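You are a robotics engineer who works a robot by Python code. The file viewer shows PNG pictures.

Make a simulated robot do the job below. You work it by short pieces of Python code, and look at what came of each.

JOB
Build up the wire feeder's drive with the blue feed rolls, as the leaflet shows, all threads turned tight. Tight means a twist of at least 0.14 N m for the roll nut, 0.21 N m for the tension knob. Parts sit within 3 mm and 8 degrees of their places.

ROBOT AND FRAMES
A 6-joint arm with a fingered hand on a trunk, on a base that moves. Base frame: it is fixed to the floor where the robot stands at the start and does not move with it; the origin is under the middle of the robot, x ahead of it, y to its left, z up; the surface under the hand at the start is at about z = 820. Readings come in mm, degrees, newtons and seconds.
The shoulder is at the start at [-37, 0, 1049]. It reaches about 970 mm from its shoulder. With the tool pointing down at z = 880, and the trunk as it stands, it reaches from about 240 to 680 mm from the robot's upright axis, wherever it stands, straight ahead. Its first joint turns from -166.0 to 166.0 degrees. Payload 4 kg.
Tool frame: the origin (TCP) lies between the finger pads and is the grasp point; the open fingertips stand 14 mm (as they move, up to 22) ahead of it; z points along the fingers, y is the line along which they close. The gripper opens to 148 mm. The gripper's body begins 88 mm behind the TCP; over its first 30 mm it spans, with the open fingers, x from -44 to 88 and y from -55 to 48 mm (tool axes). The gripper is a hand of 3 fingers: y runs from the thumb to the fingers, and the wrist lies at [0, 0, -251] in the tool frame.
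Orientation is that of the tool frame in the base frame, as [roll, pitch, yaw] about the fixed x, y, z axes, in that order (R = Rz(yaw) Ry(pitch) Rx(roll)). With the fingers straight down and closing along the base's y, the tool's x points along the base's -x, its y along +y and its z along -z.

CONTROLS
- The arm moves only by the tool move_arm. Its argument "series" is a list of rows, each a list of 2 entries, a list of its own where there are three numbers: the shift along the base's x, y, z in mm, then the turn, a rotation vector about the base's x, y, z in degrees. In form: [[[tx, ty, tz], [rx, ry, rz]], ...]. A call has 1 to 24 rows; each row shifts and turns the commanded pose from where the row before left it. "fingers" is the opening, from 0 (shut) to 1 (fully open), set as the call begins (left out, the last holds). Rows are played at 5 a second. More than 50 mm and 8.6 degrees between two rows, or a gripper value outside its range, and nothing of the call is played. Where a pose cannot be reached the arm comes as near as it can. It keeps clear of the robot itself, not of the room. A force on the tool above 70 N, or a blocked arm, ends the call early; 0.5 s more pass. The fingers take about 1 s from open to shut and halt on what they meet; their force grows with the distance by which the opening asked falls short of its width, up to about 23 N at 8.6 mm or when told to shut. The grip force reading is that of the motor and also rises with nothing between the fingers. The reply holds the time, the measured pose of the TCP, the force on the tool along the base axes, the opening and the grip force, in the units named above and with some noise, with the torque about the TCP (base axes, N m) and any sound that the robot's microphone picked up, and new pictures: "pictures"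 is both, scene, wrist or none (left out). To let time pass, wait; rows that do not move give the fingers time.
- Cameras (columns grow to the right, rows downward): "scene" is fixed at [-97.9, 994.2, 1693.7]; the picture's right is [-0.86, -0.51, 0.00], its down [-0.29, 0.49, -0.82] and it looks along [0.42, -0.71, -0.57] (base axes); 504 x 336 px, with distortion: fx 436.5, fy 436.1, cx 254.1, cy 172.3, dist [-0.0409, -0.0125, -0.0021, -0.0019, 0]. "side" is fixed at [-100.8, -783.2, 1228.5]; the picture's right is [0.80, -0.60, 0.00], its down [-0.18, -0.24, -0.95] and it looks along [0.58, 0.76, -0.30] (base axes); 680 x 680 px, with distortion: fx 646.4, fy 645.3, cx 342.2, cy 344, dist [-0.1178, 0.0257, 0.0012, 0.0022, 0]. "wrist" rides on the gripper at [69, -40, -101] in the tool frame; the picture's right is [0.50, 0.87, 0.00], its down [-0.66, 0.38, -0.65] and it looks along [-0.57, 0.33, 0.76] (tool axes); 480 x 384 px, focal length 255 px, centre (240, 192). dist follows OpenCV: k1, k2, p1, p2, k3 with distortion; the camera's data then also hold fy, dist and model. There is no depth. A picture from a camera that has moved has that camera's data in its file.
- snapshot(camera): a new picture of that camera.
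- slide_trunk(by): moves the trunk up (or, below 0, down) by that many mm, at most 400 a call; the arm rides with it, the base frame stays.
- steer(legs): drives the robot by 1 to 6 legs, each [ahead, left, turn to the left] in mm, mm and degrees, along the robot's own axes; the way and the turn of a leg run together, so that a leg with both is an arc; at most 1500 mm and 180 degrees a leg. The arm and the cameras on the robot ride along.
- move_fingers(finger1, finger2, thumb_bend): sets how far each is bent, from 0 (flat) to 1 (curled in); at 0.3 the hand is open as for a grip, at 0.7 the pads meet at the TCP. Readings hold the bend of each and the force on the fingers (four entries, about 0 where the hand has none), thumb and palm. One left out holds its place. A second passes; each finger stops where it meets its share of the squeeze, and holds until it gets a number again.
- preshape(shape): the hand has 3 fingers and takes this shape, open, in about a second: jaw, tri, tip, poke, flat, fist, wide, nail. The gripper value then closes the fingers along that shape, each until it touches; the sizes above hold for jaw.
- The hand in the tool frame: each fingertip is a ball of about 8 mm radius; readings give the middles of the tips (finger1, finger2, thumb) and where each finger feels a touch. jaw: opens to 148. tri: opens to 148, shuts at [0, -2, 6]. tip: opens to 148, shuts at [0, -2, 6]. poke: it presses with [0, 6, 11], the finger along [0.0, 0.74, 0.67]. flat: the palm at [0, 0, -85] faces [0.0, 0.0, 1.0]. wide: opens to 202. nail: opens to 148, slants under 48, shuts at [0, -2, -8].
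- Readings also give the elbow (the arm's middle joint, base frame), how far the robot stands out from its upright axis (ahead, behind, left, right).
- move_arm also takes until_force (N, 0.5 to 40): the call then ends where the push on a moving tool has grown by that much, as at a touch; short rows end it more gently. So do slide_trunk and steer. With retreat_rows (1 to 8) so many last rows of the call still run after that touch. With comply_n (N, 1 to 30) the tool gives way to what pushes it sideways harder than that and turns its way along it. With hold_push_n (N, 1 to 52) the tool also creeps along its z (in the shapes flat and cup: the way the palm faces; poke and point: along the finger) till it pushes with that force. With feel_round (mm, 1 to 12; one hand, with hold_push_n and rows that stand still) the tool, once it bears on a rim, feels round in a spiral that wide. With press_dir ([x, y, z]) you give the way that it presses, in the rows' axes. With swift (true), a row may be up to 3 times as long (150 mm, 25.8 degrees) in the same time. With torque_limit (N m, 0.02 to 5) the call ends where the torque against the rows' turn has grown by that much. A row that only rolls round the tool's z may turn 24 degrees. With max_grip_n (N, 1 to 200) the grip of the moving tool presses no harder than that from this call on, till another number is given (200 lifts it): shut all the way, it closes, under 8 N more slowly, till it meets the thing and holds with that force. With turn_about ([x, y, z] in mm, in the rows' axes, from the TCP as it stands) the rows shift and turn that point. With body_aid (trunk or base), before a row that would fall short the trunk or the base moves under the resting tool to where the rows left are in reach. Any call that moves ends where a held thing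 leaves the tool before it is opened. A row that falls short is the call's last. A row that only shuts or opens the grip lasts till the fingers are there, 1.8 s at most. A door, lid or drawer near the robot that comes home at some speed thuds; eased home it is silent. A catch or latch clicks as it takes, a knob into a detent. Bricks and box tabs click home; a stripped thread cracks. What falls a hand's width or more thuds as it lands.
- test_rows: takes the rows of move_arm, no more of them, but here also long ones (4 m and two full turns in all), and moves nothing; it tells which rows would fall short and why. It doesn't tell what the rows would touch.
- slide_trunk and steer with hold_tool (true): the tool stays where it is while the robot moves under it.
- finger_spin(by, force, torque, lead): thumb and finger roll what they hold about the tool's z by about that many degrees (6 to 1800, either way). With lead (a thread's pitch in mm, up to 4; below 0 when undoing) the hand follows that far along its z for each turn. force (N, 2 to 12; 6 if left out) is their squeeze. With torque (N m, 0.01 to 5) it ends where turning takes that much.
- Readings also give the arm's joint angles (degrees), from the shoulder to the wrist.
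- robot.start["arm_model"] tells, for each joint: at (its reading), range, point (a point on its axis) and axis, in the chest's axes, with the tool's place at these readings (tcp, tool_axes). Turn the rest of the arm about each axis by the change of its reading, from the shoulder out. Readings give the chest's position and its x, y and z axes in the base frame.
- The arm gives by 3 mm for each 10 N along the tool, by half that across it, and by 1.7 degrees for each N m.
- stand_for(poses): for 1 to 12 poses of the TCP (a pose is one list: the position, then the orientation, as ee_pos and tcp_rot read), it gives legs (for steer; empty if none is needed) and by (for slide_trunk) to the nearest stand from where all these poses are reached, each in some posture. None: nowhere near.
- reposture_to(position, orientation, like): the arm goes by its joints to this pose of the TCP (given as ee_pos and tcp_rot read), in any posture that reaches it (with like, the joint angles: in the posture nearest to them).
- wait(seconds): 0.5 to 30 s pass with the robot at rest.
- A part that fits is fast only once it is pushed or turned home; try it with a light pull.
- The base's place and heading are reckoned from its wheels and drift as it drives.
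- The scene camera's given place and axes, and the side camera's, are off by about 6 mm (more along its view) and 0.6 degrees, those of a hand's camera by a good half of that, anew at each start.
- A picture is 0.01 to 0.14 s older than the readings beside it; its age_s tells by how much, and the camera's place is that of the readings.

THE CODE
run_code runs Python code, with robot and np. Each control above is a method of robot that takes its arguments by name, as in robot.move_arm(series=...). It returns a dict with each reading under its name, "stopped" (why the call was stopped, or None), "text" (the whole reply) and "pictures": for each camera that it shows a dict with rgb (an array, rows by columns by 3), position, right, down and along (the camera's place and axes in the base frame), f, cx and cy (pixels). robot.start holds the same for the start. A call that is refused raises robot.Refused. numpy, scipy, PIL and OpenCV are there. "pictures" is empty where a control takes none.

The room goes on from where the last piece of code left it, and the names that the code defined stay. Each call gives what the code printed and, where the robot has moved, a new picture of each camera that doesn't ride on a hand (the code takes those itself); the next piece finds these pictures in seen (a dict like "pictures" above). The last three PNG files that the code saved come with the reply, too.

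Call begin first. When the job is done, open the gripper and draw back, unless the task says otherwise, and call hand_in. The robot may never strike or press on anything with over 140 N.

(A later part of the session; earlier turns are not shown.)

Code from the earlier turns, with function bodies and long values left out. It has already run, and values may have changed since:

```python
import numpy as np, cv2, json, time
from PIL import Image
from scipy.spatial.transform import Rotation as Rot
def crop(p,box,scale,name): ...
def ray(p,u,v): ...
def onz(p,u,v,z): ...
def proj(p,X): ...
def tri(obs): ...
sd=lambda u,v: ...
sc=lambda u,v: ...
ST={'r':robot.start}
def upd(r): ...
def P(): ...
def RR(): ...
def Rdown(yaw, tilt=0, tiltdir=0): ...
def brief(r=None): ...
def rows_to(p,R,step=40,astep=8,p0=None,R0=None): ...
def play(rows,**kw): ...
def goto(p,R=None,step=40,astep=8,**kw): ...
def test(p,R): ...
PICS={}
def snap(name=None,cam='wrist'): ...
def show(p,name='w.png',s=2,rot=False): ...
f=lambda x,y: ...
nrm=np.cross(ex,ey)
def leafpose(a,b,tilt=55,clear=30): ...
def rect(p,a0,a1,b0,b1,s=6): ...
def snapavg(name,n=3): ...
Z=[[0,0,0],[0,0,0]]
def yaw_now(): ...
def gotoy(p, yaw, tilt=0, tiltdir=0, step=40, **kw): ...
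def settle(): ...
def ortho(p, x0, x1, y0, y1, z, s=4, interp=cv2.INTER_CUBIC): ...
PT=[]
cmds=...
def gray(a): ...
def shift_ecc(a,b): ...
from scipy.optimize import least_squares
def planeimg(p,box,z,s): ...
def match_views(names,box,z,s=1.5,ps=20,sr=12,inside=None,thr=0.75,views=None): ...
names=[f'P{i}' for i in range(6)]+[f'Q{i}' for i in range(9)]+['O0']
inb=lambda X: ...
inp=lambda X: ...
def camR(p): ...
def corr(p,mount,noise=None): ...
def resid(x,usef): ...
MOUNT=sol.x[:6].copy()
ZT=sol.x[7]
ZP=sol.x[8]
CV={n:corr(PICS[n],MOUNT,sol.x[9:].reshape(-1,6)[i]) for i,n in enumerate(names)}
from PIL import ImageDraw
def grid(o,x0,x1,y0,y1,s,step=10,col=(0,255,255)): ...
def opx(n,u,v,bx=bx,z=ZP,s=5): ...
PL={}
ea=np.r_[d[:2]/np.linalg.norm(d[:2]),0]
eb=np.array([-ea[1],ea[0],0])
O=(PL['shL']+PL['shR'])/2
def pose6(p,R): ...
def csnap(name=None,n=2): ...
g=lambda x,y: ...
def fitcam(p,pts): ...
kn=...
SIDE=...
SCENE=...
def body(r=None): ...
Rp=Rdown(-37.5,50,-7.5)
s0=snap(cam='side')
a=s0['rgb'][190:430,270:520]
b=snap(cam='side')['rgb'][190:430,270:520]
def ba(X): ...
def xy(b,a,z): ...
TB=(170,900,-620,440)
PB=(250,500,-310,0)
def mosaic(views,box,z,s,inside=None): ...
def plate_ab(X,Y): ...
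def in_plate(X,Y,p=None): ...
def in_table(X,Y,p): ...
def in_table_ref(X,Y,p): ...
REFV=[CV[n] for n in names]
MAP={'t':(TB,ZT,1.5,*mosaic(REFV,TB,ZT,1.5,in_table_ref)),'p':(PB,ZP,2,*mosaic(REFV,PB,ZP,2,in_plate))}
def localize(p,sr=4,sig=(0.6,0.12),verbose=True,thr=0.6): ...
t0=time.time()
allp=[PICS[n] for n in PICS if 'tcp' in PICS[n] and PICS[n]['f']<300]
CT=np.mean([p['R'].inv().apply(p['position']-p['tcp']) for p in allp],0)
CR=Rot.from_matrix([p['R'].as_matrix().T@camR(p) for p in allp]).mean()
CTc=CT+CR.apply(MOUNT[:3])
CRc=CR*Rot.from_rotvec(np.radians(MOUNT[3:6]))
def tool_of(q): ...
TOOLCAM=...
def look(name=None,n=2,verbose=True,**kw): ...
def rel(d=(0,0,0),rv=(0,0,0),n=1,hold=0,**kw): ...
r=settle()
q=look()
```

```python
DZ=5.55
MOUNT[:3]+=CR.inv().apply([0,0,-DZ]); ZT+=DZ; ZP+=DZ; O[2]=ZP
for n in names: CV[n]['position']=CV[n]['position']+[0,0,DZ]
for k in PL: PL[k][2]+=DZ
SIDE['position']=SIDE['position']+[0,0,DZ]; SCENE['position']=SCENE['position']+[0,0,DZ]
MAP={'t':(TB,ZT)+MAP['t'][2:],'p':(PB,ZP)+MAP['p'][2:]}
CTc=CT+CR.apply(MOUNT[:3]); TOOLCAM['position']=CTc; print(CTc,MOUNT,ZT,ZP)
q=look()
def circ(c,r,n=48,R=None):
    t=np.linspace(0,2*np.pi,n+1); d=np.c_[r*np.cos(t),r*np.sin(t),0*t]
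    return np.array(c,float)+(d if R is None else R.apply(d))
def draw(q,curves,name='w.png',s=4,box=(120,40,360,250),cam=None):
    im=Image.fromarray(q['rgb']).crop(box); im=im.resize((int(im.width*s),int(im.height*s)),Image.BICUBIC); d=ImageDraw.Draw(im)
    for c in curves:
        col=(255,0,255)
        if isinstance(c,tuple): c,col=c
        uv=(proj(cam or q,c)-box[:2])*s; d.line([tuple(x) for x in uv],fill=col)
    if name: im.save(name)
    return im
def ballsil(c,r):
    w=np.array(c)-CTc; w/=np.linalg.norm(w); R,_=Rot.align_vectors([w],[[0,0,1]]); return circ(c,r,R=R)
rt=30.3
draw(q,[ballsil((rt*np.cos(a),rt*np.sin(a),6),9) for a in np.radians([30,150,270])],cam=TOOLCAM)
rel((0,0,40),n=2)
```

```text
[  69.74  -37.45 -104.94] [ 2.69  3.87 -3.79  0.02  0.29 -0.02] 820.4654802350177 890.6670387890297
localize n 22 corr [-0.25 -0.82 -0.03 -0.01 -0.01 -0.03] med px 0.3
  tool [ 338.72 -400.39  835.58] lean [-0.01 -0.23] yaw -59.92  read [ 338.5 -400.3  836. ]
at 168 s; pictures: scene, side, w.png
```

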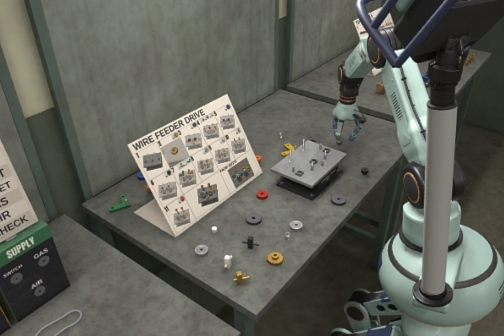

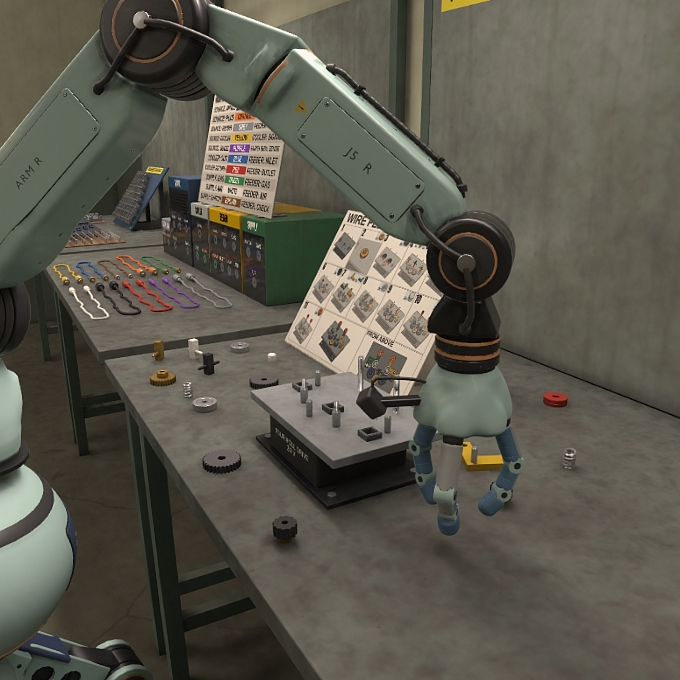

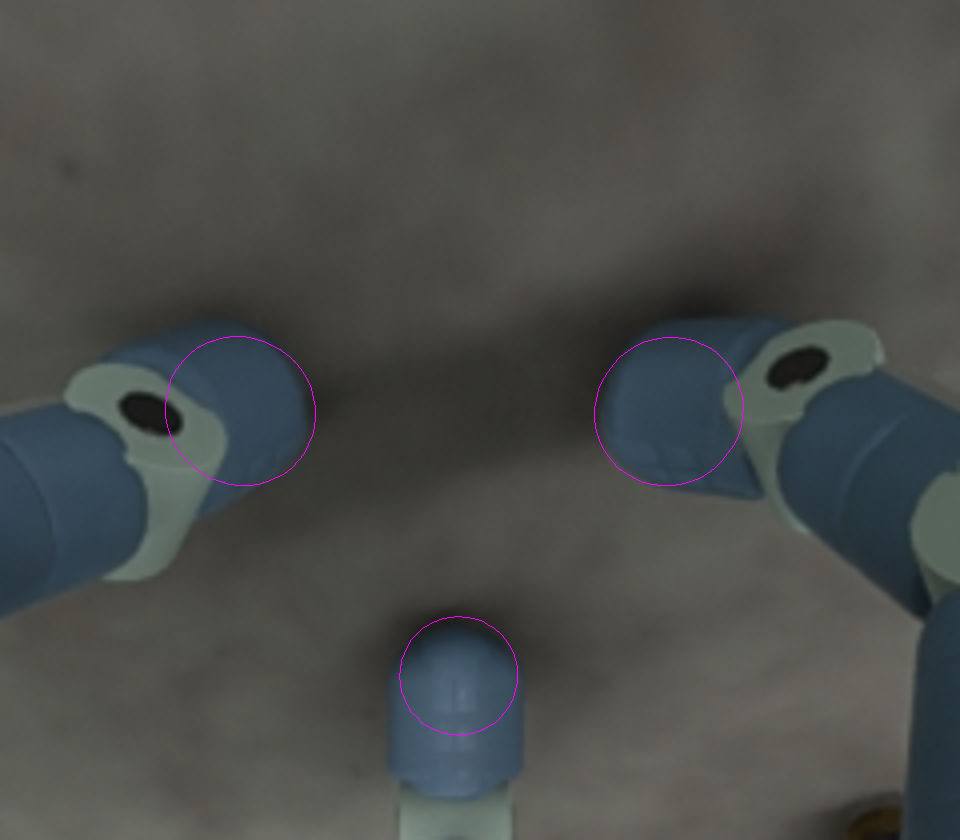

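```python
gotoy((340,-380,1020),-60); gotoy((330,200,1000),-37,fingers=0.6); gotoy((290,238,900),-37); settle()
qa=look('pa')
gotoy((290,238,900),-157); settle(); qb=look('pb')
def pair(qs,c,z,half=35,s=9,name='a.png',extra=None):
    bx=(c[0]-half,c[0]+half,c[1]-half,c[1]+half)
    ims=[]
    for q in qs:
        im=Image.fromarray(grid(ortho(q,*bx,z,s),*bx,s,10)); d=ImageDraw.Draw(im)
        for cv_ in (extra or []):
            o=q['position']; Xs=o+(cv_-o)*((z-o[2])/(cv_[:,2]-o[2]))[:,None]
            d.line([((bx[3]-X[1])*s,(bx[1]-X[0])*s) for X in Xs],fill=(255,0,255))
        ims.append(np.array(im))
    Image.fromarray(np.hstack(ims)).save(name)
    w=ims[0].shape[1]
    return lambda u,v: opx(qs[int(u//w)],u%w,v,bx,z,s)
pk=pair([qa,qb],(289,239),ZT+10,s=10)
```

```text
localize n 47 corr [-0.1  -0.77 -0.63 -0.01  0.04  0.01] med px 0.1
  tool [290.78 236.41 900.87] lean [-0.11  0.02] yaw -37.15  read [289.8 236.2 901.2]
localize n 31 corr [ 0.77  1.77  0.   -0.05 -0.05  0.05] med px 0.12
  tool [291.37 237.04 898.17] lean [-0.18  0.12] yaw -156.82  read [291.3 238.3 897.9]
at 178 s; pictures: scene, side, a.png
```

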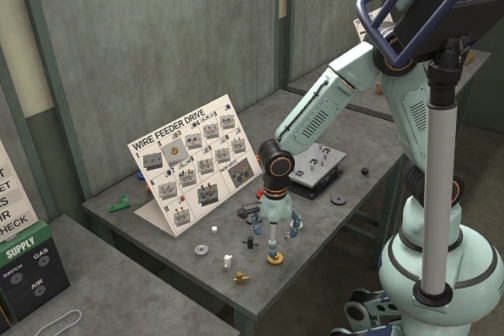

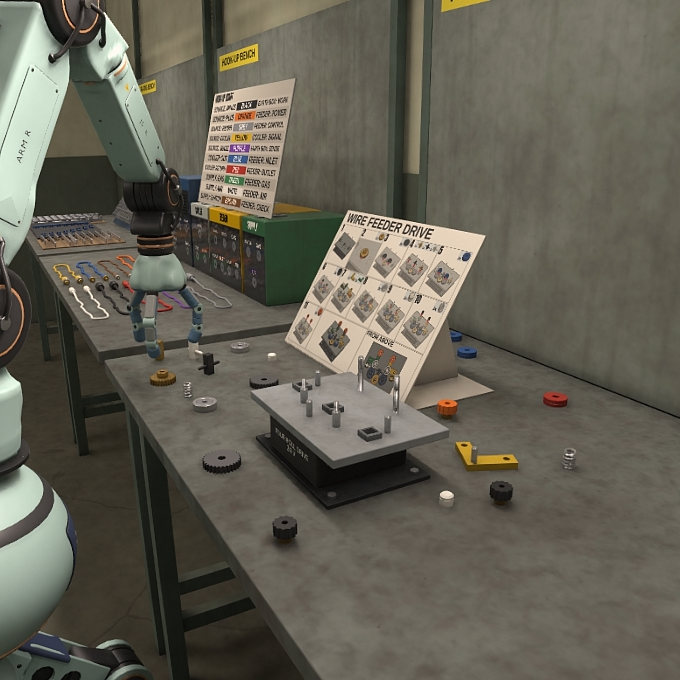

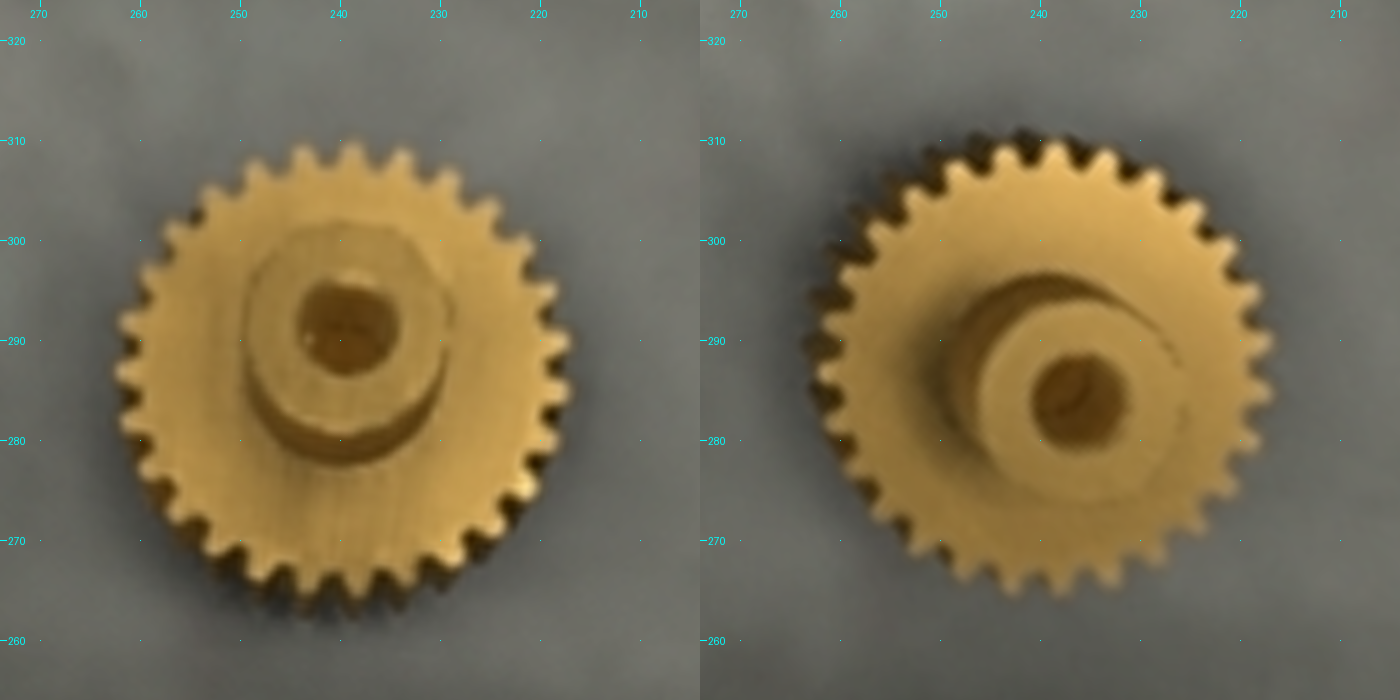

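```python
G={'R':Rot.identity(),'t':np.zeros(3)}   # map <- robot's base frame
EST={'p':None}
def Pread(): return G['R'].apply(np.array(ST['r']['ee_pos'],float))+G['t']
def P(): return Pread() if EST['p'] is None else EST['p'].copy()
def RR(): return G['R']*Rot.from_euler('xyz',ST['r']['tcp_rot'],degrees=True)
def upd(r):
    if 'ee_pos' in r:
        ST['r']=r
        if EST['p'] is not None and np.linalg.norm(EST['p']-Pread())>2.5: EST['p']=None
    return r
LOG=[]
def play(rows,**kw):
    r=None; Gi=G['R'].inv()
    for i in range(0,len(rows),24):
        ch=rows[i:i+24]; p0=P()
        r=robot.move_arm(series=[[Gi.apply(a).tolist(),Gi.apply(b).tolist()] for a,b in ch],**kw); ST['r']=r
        LOG.append(r['text'])
        for l in r['text'].split('\n'):
            if any(w in l.lower() for w in ['sound','heard','click','thud','crack']): print('  >>',l)
        if r['stopped'] or any(k in kw for k in ['hold_push_n','comply_n','turn_about']):
            EST['p']=None
        else:
            d=np.sum([a for a,b in ch],0); pe=p0+d; k=0.15 if np.linalg.norm(d)<15 else 0.5
            EST['p']=pe+k*(Pread()-pe) if np.linalg.norm(Pread()-pe)<3 else None
        if r['stopped']: print('STOPPED',r['stopped'][:200]);break
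    return r
def snap(name=None,cam='wrist'):
    p=dict(robot.snapshot(camera=cam)['pictures'][cam])
    if cam=='wrist':
        p['position']=G['R'].apply(p['position'])+G['t']
        for k in ['right','down','along']: p[k]=G['R'].apply(p[k])
    p['tcp']=Pread(); p['R']=RR()
    if name: PICS[name]=p
    return p
def test(p,R):
    Gi=G['R'].inv(); d=Gi.apply(np.array(p,float)-P()); rv=Gi.apply(np.degrees((R*RR().inv()).as_rotvec()))
    return robot.test_rows(series=[[d.tolist(),rv.tolist()]])['text']
def look(name=None,n=2,verbose=True,**kw):
    q=localize(csnap(None,n),verbose=False,**kw)
    q['T'],q['TR']=tool_of(q)
    if q['nloc']>=8: EST['p']=q['T'].copy()
    if name: CV[name]=q
    if verbose:
        z=q['TR'].apply([0,0,1]); y=q['TR'].apply([0,1,0])
        print('  tool',q['T'],'lean',np.degrees(z[:2]),'yaw',round(np.degrees(np.arctan2(-y[0],y[1])),2),'n',q['nloc'],' read',Pread())
    return q
def servo(p,R,off=(0,0,0),tol=0.3,it=4,verbose=True):
    # bring the tool point 'off' to p, with orientation R
    for i in range(it+1):
        q=look(verbose=False)
        cur=q['T']+q['TR'].apply(off); e=np.array(p,float)-cur
        rv=np.degrees((R*q['TR'].inv()).as_rotvec())
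        if (np.linalg.norm(e[:2])<tol and abs(e[2])<1 and np.linalg.norm(rv)<0.35) or i==it: break
        if np.linalg.norm(rv)<0.3: rv=rv*0; d=e
        else: d=np.array(p,float)-R.apply(off)-q['T']
        n=int(max(1,np.ceil(np.linalg.norm(d)/20),np.ceil(np.linalg.norm(rv)/6)))
        rel(d,rv,n=n,hold=1)
    if verbose: print('  servo err',e,'rot',rv,'iters',i,'n',q['nloc'])
    return q
def fing(r=None):
    r=r or ST['r']; print('  width',r['gripper_width'],'grip',r['grip_force'],'ff',r['finger forces'],'tips',r['fingertips'],'touch',r.get('touch'),'F',r.get('mean force',r['wrist_force']),'T',r['ft_torque'])
def op(w): return float(np.clip(w/147.8,0,1))
upd(robot.preshape(shape='tip'))
gotoy((287.1,239.6,870),-37,fingers=op(30))
q=servo((287.1,239.6,862),Rdown(-37))
r=rel((0,0,-18),n=12,until_force=2); fing(); q=look()
```

```text
servo err [-0.24  0.22  0.22] rot [-0.33  0.11  0.03] iters 4 n 31
  width 29.2 grip 0.1 ff [0.2, 0.0, 0.1, 0.1, 0.1, 0.0] tips [[19.5, 10.9, 6.4], [-20.2, 10.8, 5.7], [0.0, -22.5, 6.2]] touch None F [0.3, 1.1, -0.6] T [0.03, 0.0, 0.02]
  tool [287.48 239.68 844.61] lean [0.06 0.32] yaw -37.02 n 18  read [286.5 240.8 844. ]
at 187 s; pictures: scene, side
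```

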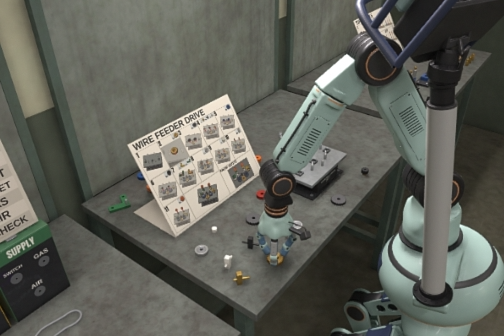

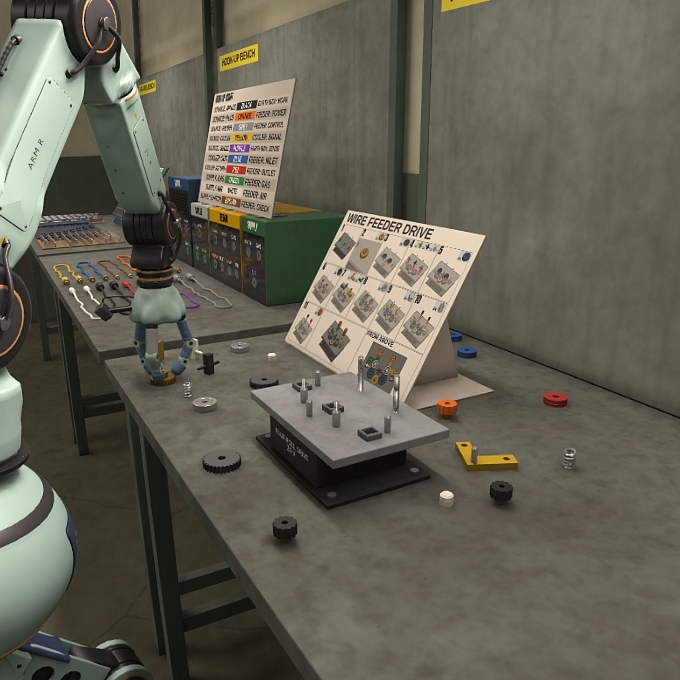

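```python
rel((0,0,1.3),hold=1); q=look()
r=play([Z]*6,fingers=0.0,max_grip_n=12); fing(); q1=look()
r=rel((0,0,20),n=4,hold=2); fing(); q2=look()
i1=draw(q1,[],None,3);i2=draw(q2,[circ((0,0,15.4),22.7),circ((0,0,6.4),9.5),circ((0,0,6.4),4.6)],None,3,cam=TOOLCAM)
Image.fromarray(np.hstack([i1,i2])).save('a.png')
```

```text
tool [287.44 239.69 845.2 ] lean [0.13 0.3 ] yaw -37.06 n 20  read [286.  240.  844.8]
  width 18.6 grip 11.6 ff [9.2, 8.6, 0.0, 0.0, 10.0, 0.0] tips [[12.9, 8.3, 5.5], [-11.2, 6.9, 5.2], [-0.3, -15.1, 4.6]] touch [[9.7, 3.7, 4.6], [-6.8, 3.5, 4.5], [-0.1, -9.6, 5.3]] F [-0.08, 0.04, 0.53] T [-0.01, 0.04, 0.0]
  tool [287.45 239.68 844.95] lean [0.12 0.31] yaw -37.04 n 16  read [286.1 240.1 844.5]
  width 18.5 grip 12.0 ff [9.0, 8.6, 0.0, 0.1, 9.6, 0.0] tips [[12.9, 8.3, 5.5], [-11.2, 6.9, 5.2], [-0.3, -15.1, 4.6]] touch [[9.5, 3.8, 4.6], [-8.5, 3.6, 4.8], [0.0, -10.1, 6.6]] F [0.27, -0.15, -1.57] T [-0.03, 0.01, -0.01]
  tool [287.35 239.54 865.81] lean [0.12 0.34] yaw -37.03 n 38  read [285.6 240.7 866.8]
at 191 s; pictures: scene, side, a.png
```

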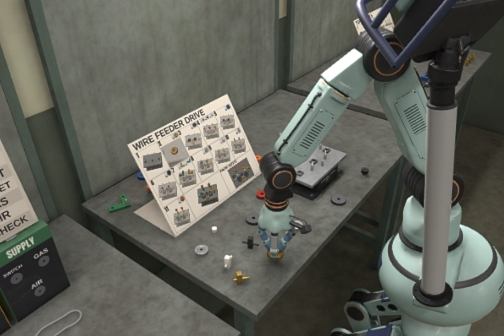

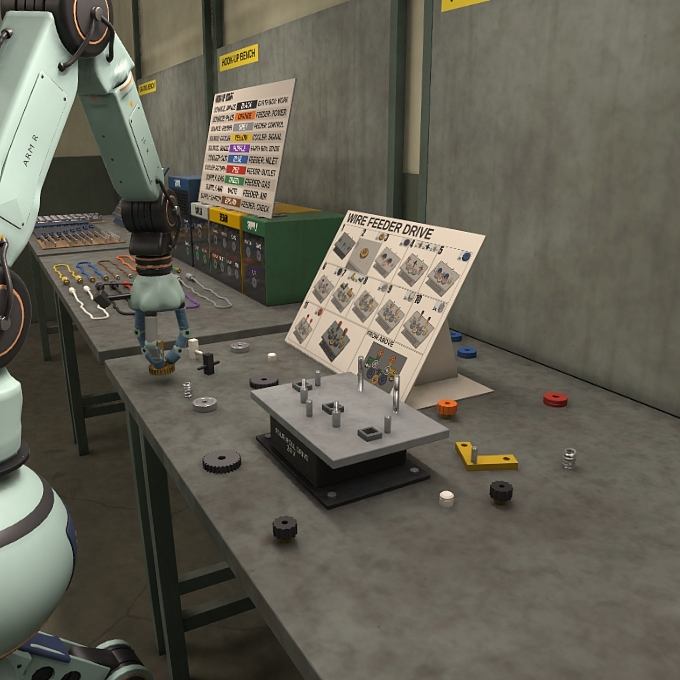

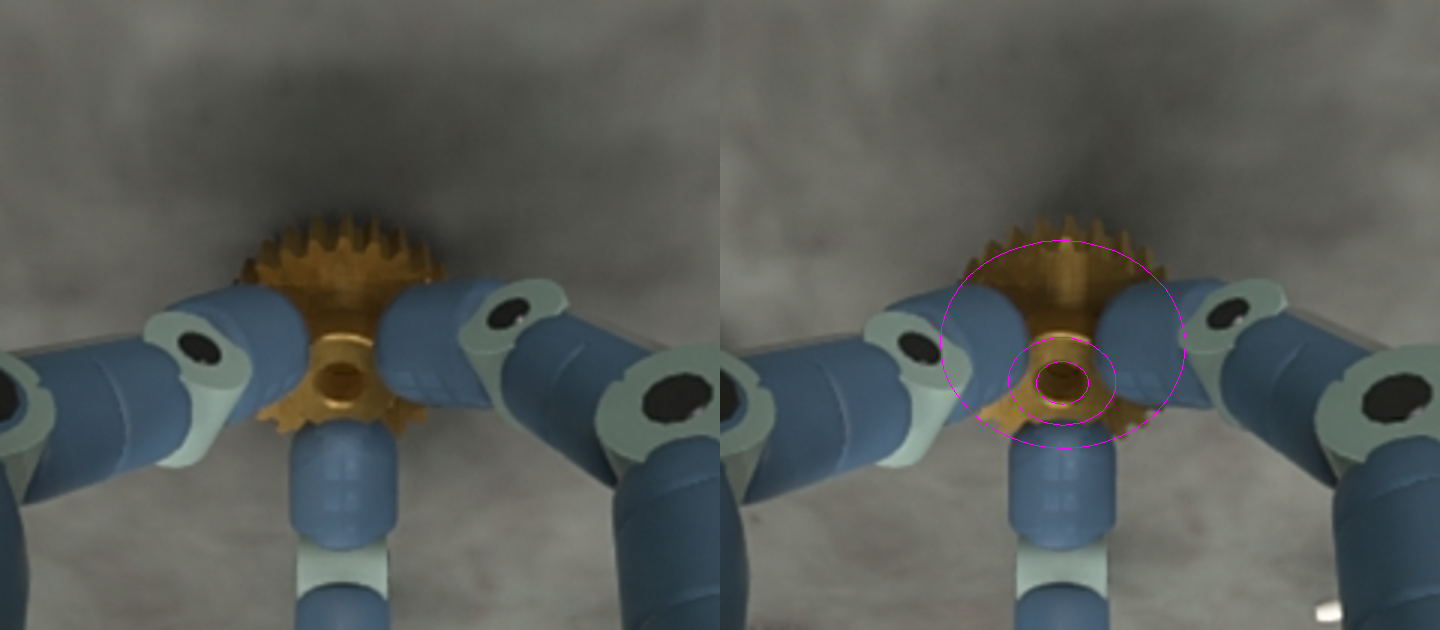

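```python
def PP(a,b,h=0): return O+ea*a+eb*b+np.array([0,0,h])
Y0=-37.1
gotoy((290,235,1000),Y0); gotoy(np.r_[PL['pin'][:2],1000],Y0); gotoy(np.r_[PL['pin'][:2],945],Y0,step=20)
q=servo(np.r_[PL['pin'][:2],PL['pin'][2]+4],Rdown(Y0),off=(0.2,0,24.5))
draw(q,[circ(PL[k],3) for k in ['pin','shL','shR','postL','postR','pivL','pivR']],'a.png',2.5,(0,0,480,384))
r=rel((0,0,-27),n=18,until_force=4); fing(); q=look(); print(q['T'][2]-24.5-ZP); draw(q,[],'w.png')
```

```text
>> heard: thud
STOPPED stopped in row 3: the held thing left the tool; the commanded pose is now the measured one
  servo err [-0.21  0.1   0.05] rot [-0.    0.06  0.28] iters 2 n 16
STOPPED stopped in row 14: the force on the tool changed by as much as was asked; the commanded pose now lies on the row's line, as far along as the tool got
  width 0.0 grip 4.3 ff [0.1, 0.1, 0.0, 0.0, 0.0, 0.0] tips [[5.8, 4.2, 6.4], [-5.7, 3.1, 6.8], [0.0, -7.5, 6.3]] touch None F [-0.7, 0.4, 2.0] T [0.0, -0.02, 0.0]
  tool [ 323.82 -161.96  924.83] lean [0.3  0.27] yaw -36.98 n 13  read [ 323.3 -161.6  924.4]
9.661173479723175
at 202 s; pictures: scene, side, a.png, w.png
```

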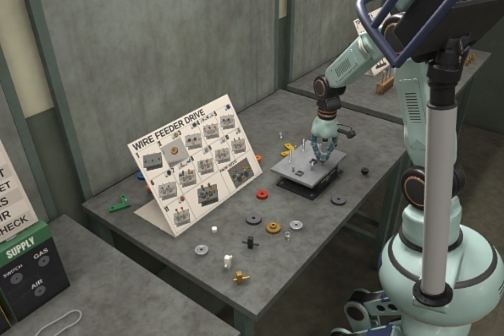

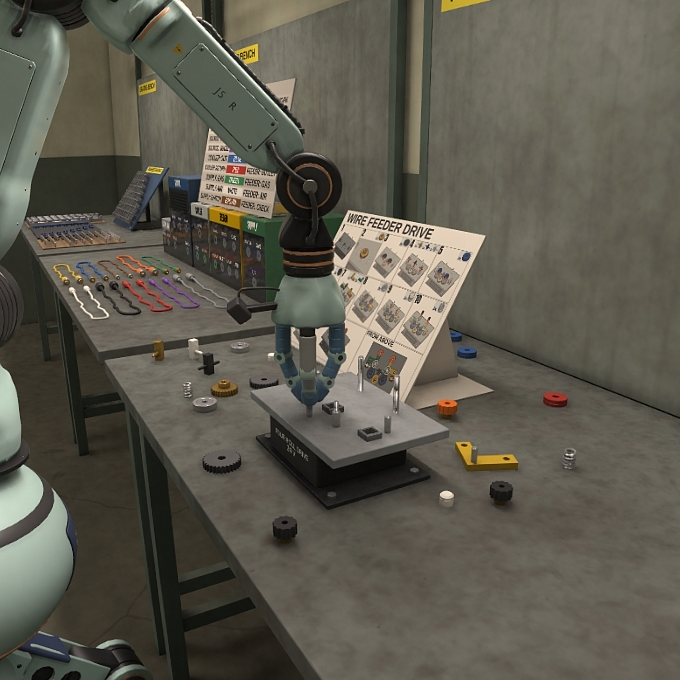

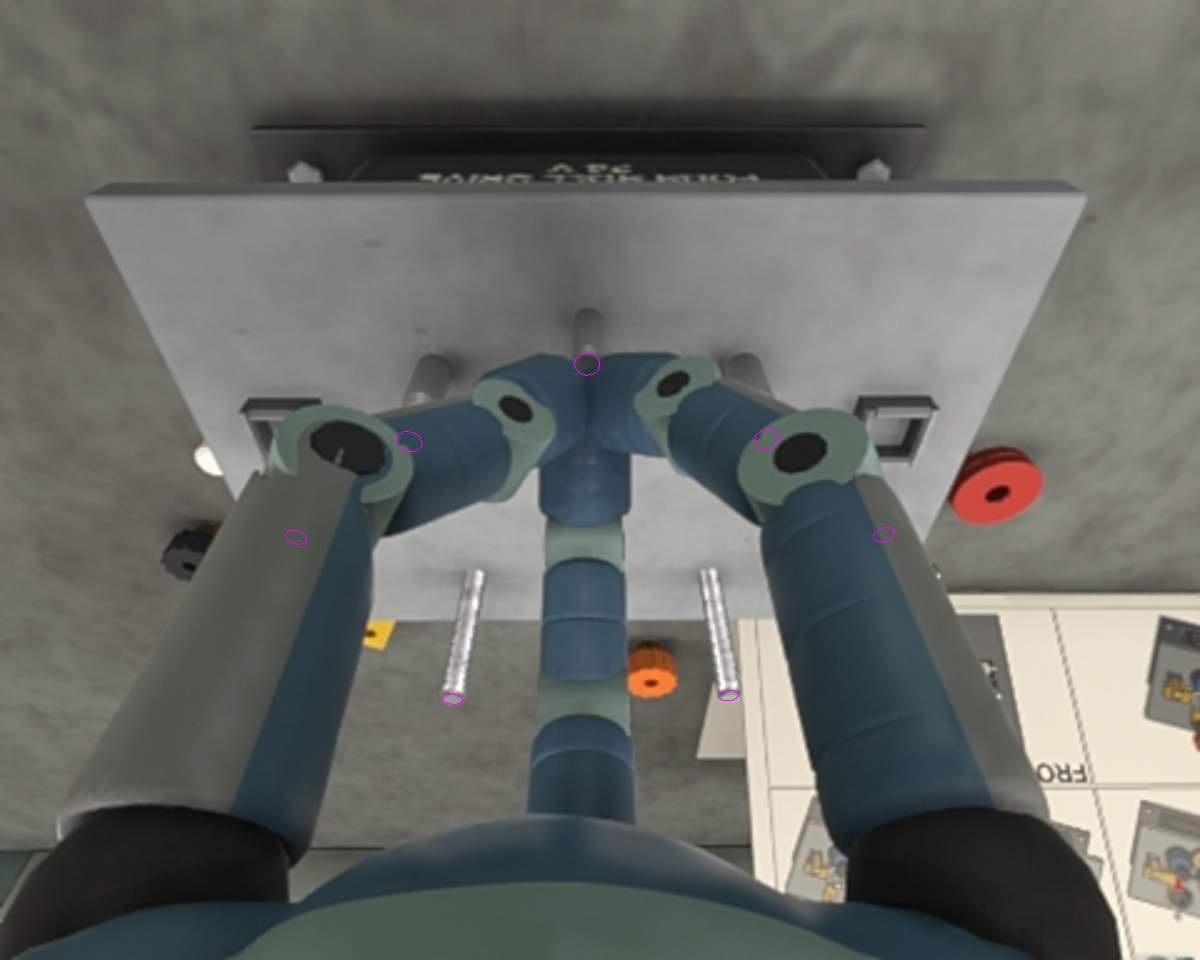

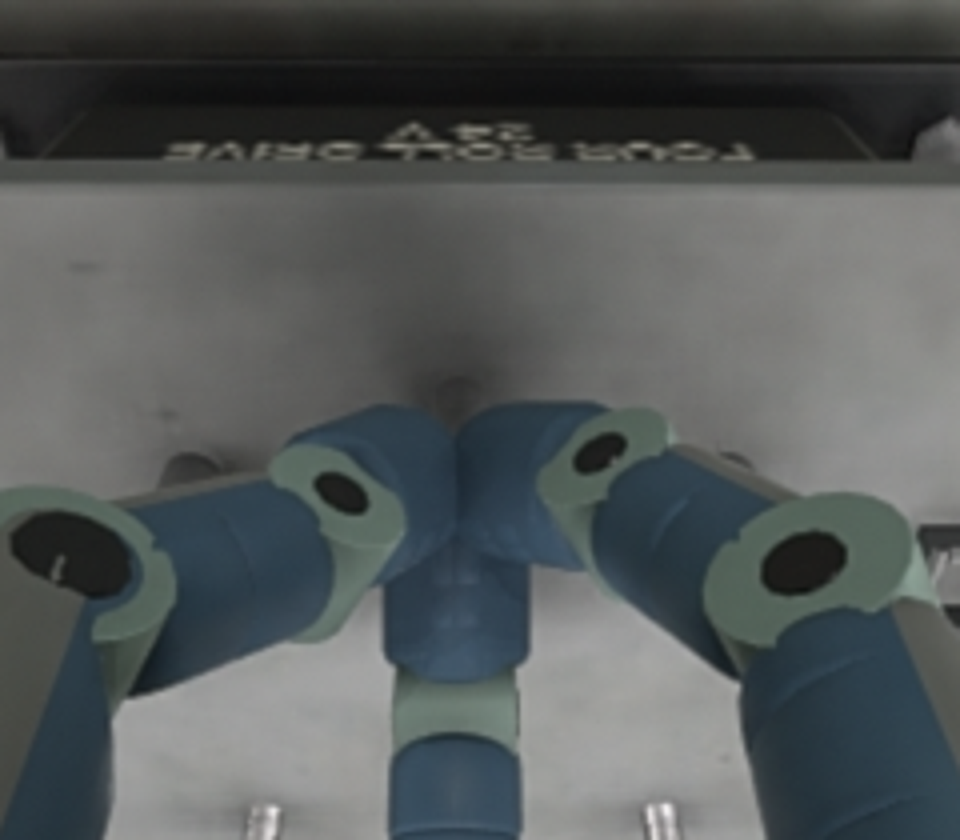

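```python
class Halt(Exception): pass
_play=play
def play(rows,**kw):
    r=_play(rows,**kw)
    if r['stopped'] and not any(k in kw for k in ['until_force','torque_limit','feel_round','hold_push_n']) or (r['stopped'] and 'left the tool' in r['stopped']):
        raise Halt(r['stopped'])
    return r
def rows_to(p,R,step=40,astep=8,p0=None,R0=None):
    # eased in and out
    p0=P() if p0 is None else p0; R0=RR() if R0 is None else R0
    d=np.array(p,float)-p0
    rv=np.degrees((R*R0.inv()).as_rotvec()) if R is not None else np.zeros(3)
    m=max(np.linalg.norm(d)/step,np.linalg.norm(rv)/astep)
    if m<=0.3: return [[d.tolist(),rv.tolist()]]
    for n in range(2,400):
        w=np.minimum(1,np.minimum(np.arange(1,n+1),np.arange(n,0,-1))/3.)
        if w.sum()>=m: break
    w/=w.sum()
    return [[(d*x).tolist(),(rv*x).tolist()] for x in w]
rel((0,0,15),n=3); gotoy(np.r_[P()[:2],1000],Y0,fingers=0.6)
gotoy((340,140,990),Y0); gotoy((340,140,920),Y0); settle(); qa=look('pa')
show(qa,'w.png',2,rot=True)
pk=pair([qa],(345,140),ZT+10,half=60,s=7)
```

```text
tool [341.24 139.47 919.92] lean [-0.14 -0.09] yaw -37.11 n 39  read [340.6 139.2 919.4]
at 208 s; pictures: scene, side, w.png, a.png
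```

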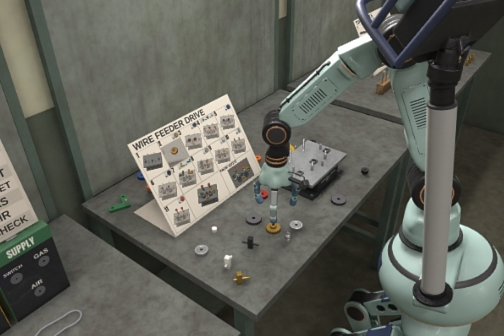

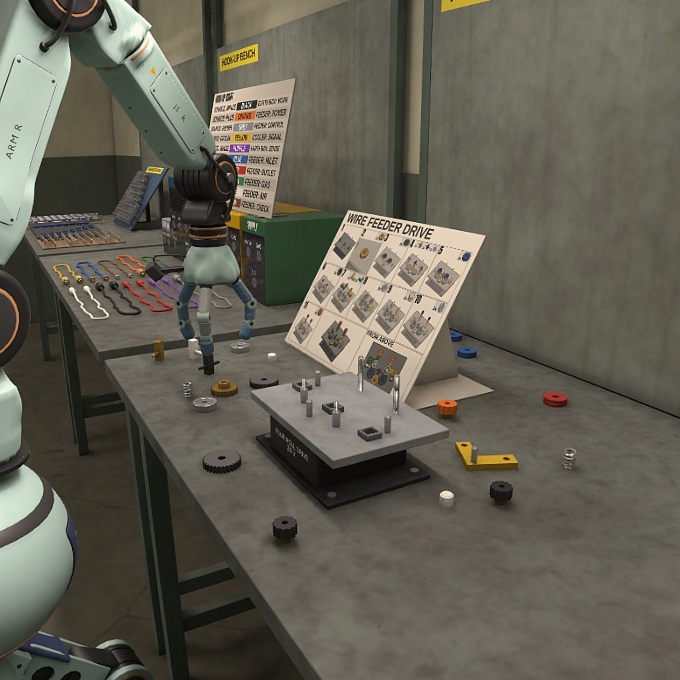

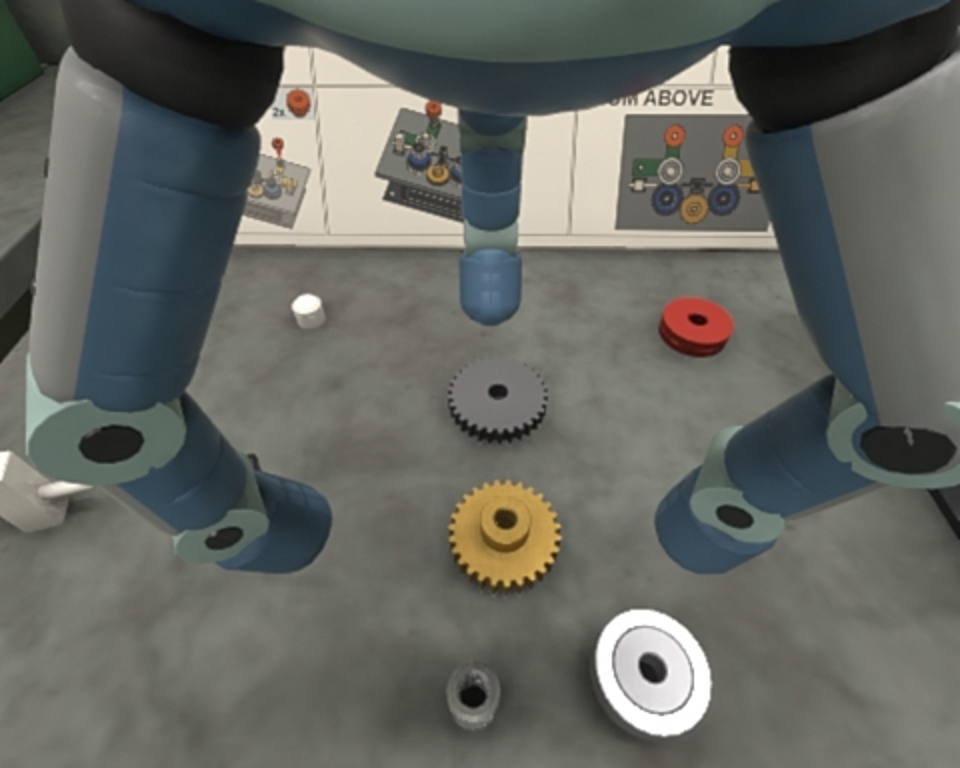

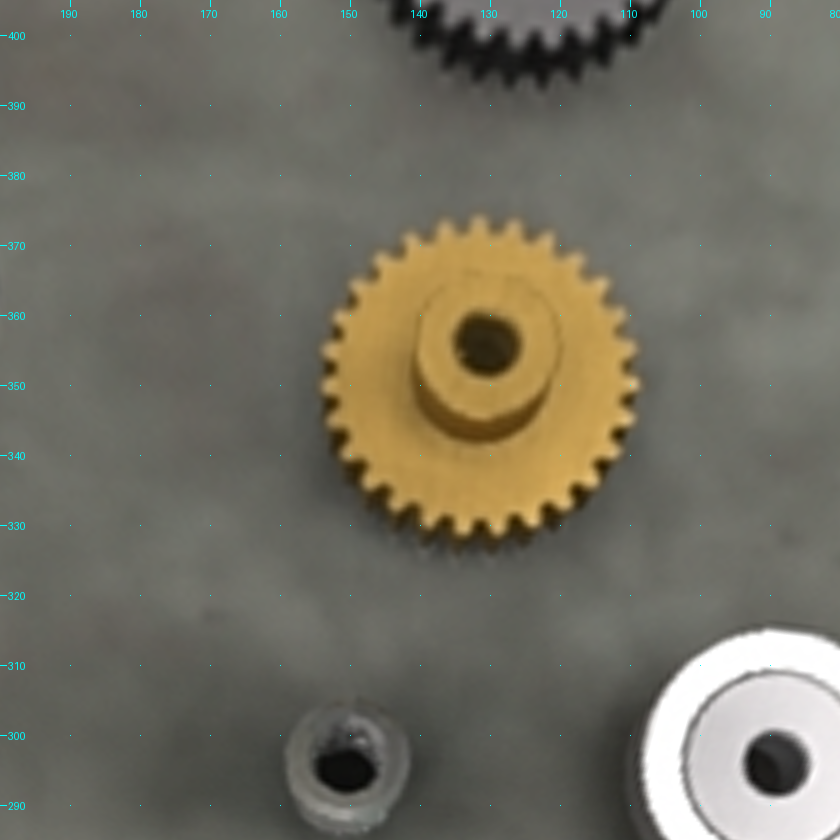

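```python
gotoy((290,250,900),Y0)
ims=[]
for sh,w in [('nail',30),('nail',46),('nail',56),('tip',56)]:
    upd(robot.preshape(shape=sh)); play([Z]*3,fingers=op(w))
    gotoy((290,255,845),Y0-10)
    r=rel((0,0,-28),n=20,until_force=3); q=look(verbose=False)
    print(sh,w,'tcp above bench',q['T'][2]-ZT,q['nloc']); fing(); print([l for l in r['text'].split('\n') if l.startswith('touch')])
    s=snap(cam='side'); ims.append(np.array(Image.fromarray(s['rgb'][325:395,125:195]).resize((420,420),Image.BICUBIC)))
    gotoy((290,255,900),Y0-10)
Image.fromarray(np.hstack(ims)).save('a.png')
```

```text
STOPPED stopped in row 20: the force on the tool changed by as much as was asked; the commanded pose now lies on the row's line, as far along as the tool got
nail 30 tcp above bench -0.5523948180178877 15
  width 30.2 grip 0.0 ff [0.2, 0.1, 0.0, 0.1, 0.4, 0.0] tips [[20.1, 11.7, -7.4], [-19.7, 10.7, -7.3], [0.1, -22.3, -7.8]] touch [[17.4, 7.5, 0.0], None, [0.1, -22.3, 0.2]] F [0.8, 0.1, 0.3] T [-0.02, 0.03, 0.0]
['touch: [[17.4, 7.5, 0.0], -, [0.1, -22.3, 0.2]]']
STOPPED stopped in row 20: the force on the tool changed by as much as was asked; the commanded pose now lies on the row's line, as far along as the tool got
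nail 46 tcp above bench -0.6743759763154458 13
  width 47.8 grip 0.0 ff [0.3, 0.2, 0.0, 0.0, 0.0, 0.0] tips [[26.4, 16.0, -8.0], [-27.0, 16.1, -8.2], [-0.4, -30.2, -7.4]] touch None F [-0.2, 0.9, 0.8] T [0.05, 0.0, 0.02]
[]
STOPPED stopped in row 16: the force on the tool changed by as much as was asked; the commanded pose now lies on the row's line, as far along as the tool got
nail 56 tcp above bench 5.282486410807564 17
  width 56.1 grip 0.1 ff [0.1, 0.0, 0.1, 0.0, 0.5, 0.1] tips [[31.3, 18.2, -2.3], [-30.5, 19.0, -2.8], [-0.2, -35.8, -2.4]] touch [None, None, [0.1, -34.9, 5.9]] F [-0.4, 0.3, 0.3] T [0.01, -0.01, 0.07]
['touch: [-, -, [0.1, -34.9, 5.9]]']
STOPPED stopped in row 10: the force on the tool changed by as much as was asked; the commanded pose now lies on the row's line, as far along as the tool got
tip 56 tcp above bench 14.544750327328984 16
  width 57.3 grip 0.1 ff [0.0, 1.7, 0.0, 0.1, 0.1, 0.1] tips [[30.6, 18.2, 4.3], [-31.1, 18.1, 5.8], [0.1, -36.6, 5.4]] touch [None, [-30.9, 16.2, 15.9], None] F [-0.3, -0.6, 1.6] T [0.01, -0.05, -0.03]
['touch: [-, [-30.9, 16.2, 15.9], -]']
at 249 s; pictures: scene, side, a.png
```

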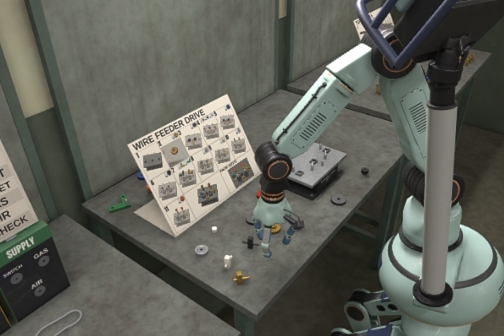

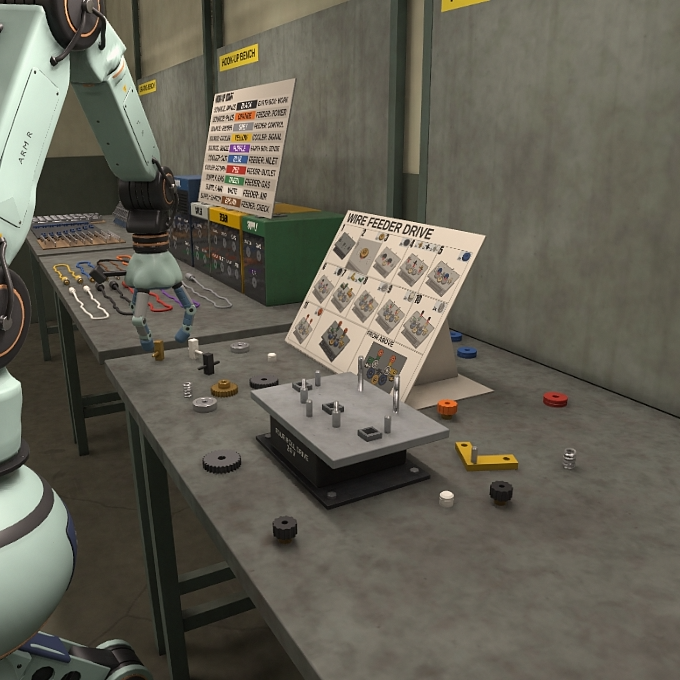

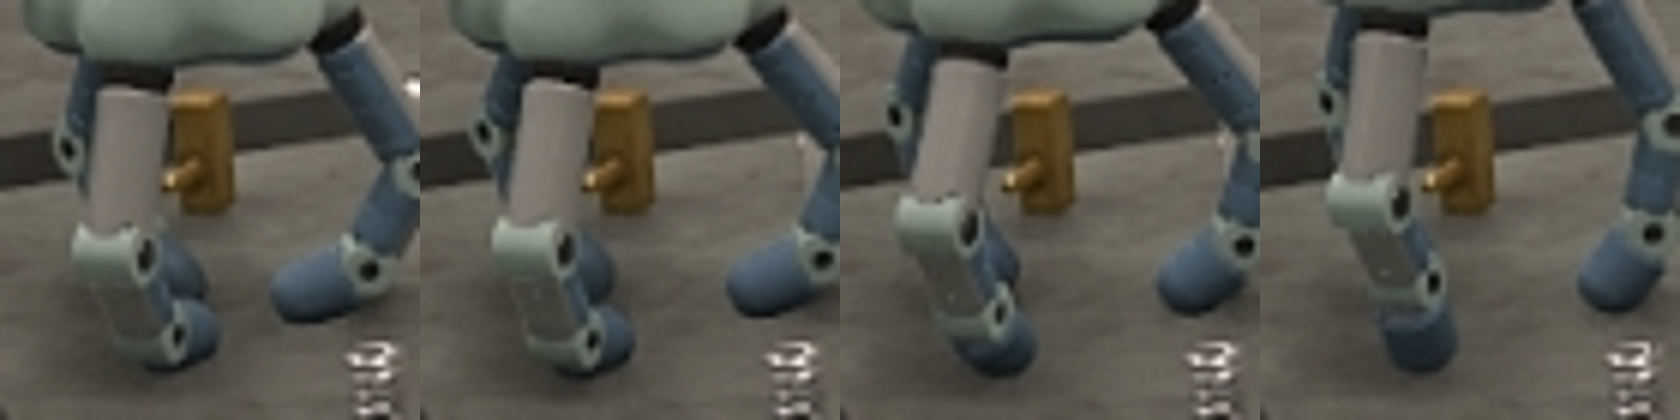

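```python
upd(robot.preshape(shape='nail')); play([Z]*3,fingers=op(50))
# finger azimuths = yaw+30, yaw+150, yaw+270
yaw=-47+30   # fingers at 13? choose to miss gear2 (-6), spring (161), bearing (217)
yaw=10       # fingers at 40,160,280 would hit the spring; so:
yaw=-45+0
best=max(range(-100,20),key=lambda y:min(np.hypot(*(np.array([np.cos(np.radians(y+30+k)),np.sin(np.radians(y+30+k))])*rr+[351.4,131.4]-c))-r0 for k in(0,120,240) for rr in (33,45,58,68) for c,r0 in [((296,150),9),((296,89),19),((423,124),25),((371,231),26)]))
print(best,min(np.hypot(*(np.array([np.cos(np.radians(best+30+k)),np.sin(np.radians(best+30+k))])*rr+[351.4,131.4]-c))-r0 for k in(0,120,240) for rr in (33,45,58,68) for c,r0 in [((296,150),9),((296,89),19),((423,124),25),((371,231),26)]))
def bestyaw(c0,obst,lo=-100,hi=20,rs=(33,45,58,68)):
    def cl(y): return min(np.hypot(*(np.array([np.cos(np.radians(y+30+k)),np.sin(np.radians(y+30+k))])*rr+np.array(c0[:2])-c))-r0-11 for k in(0,120,240) for rr in rs for c,r0 in obst)
    b=max(range(lo,hi),key=cl); print('best yaw',b,'clear',round(cl(b),1)); return b
gotoy((351.4,131.4,870),best)
q=servo((351.4,131.4,850),Rdown(best)); draw(q,[],'w.png',2.5,(0,0,480,384))
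```

```text
-86 13.778958605708695
  servo err [-0.01 -0.29  0.2 ] rot [-0.09 -0.12 -0.16] iters 4 n 21
at 257 s; pictures: scene, side, w.png
```

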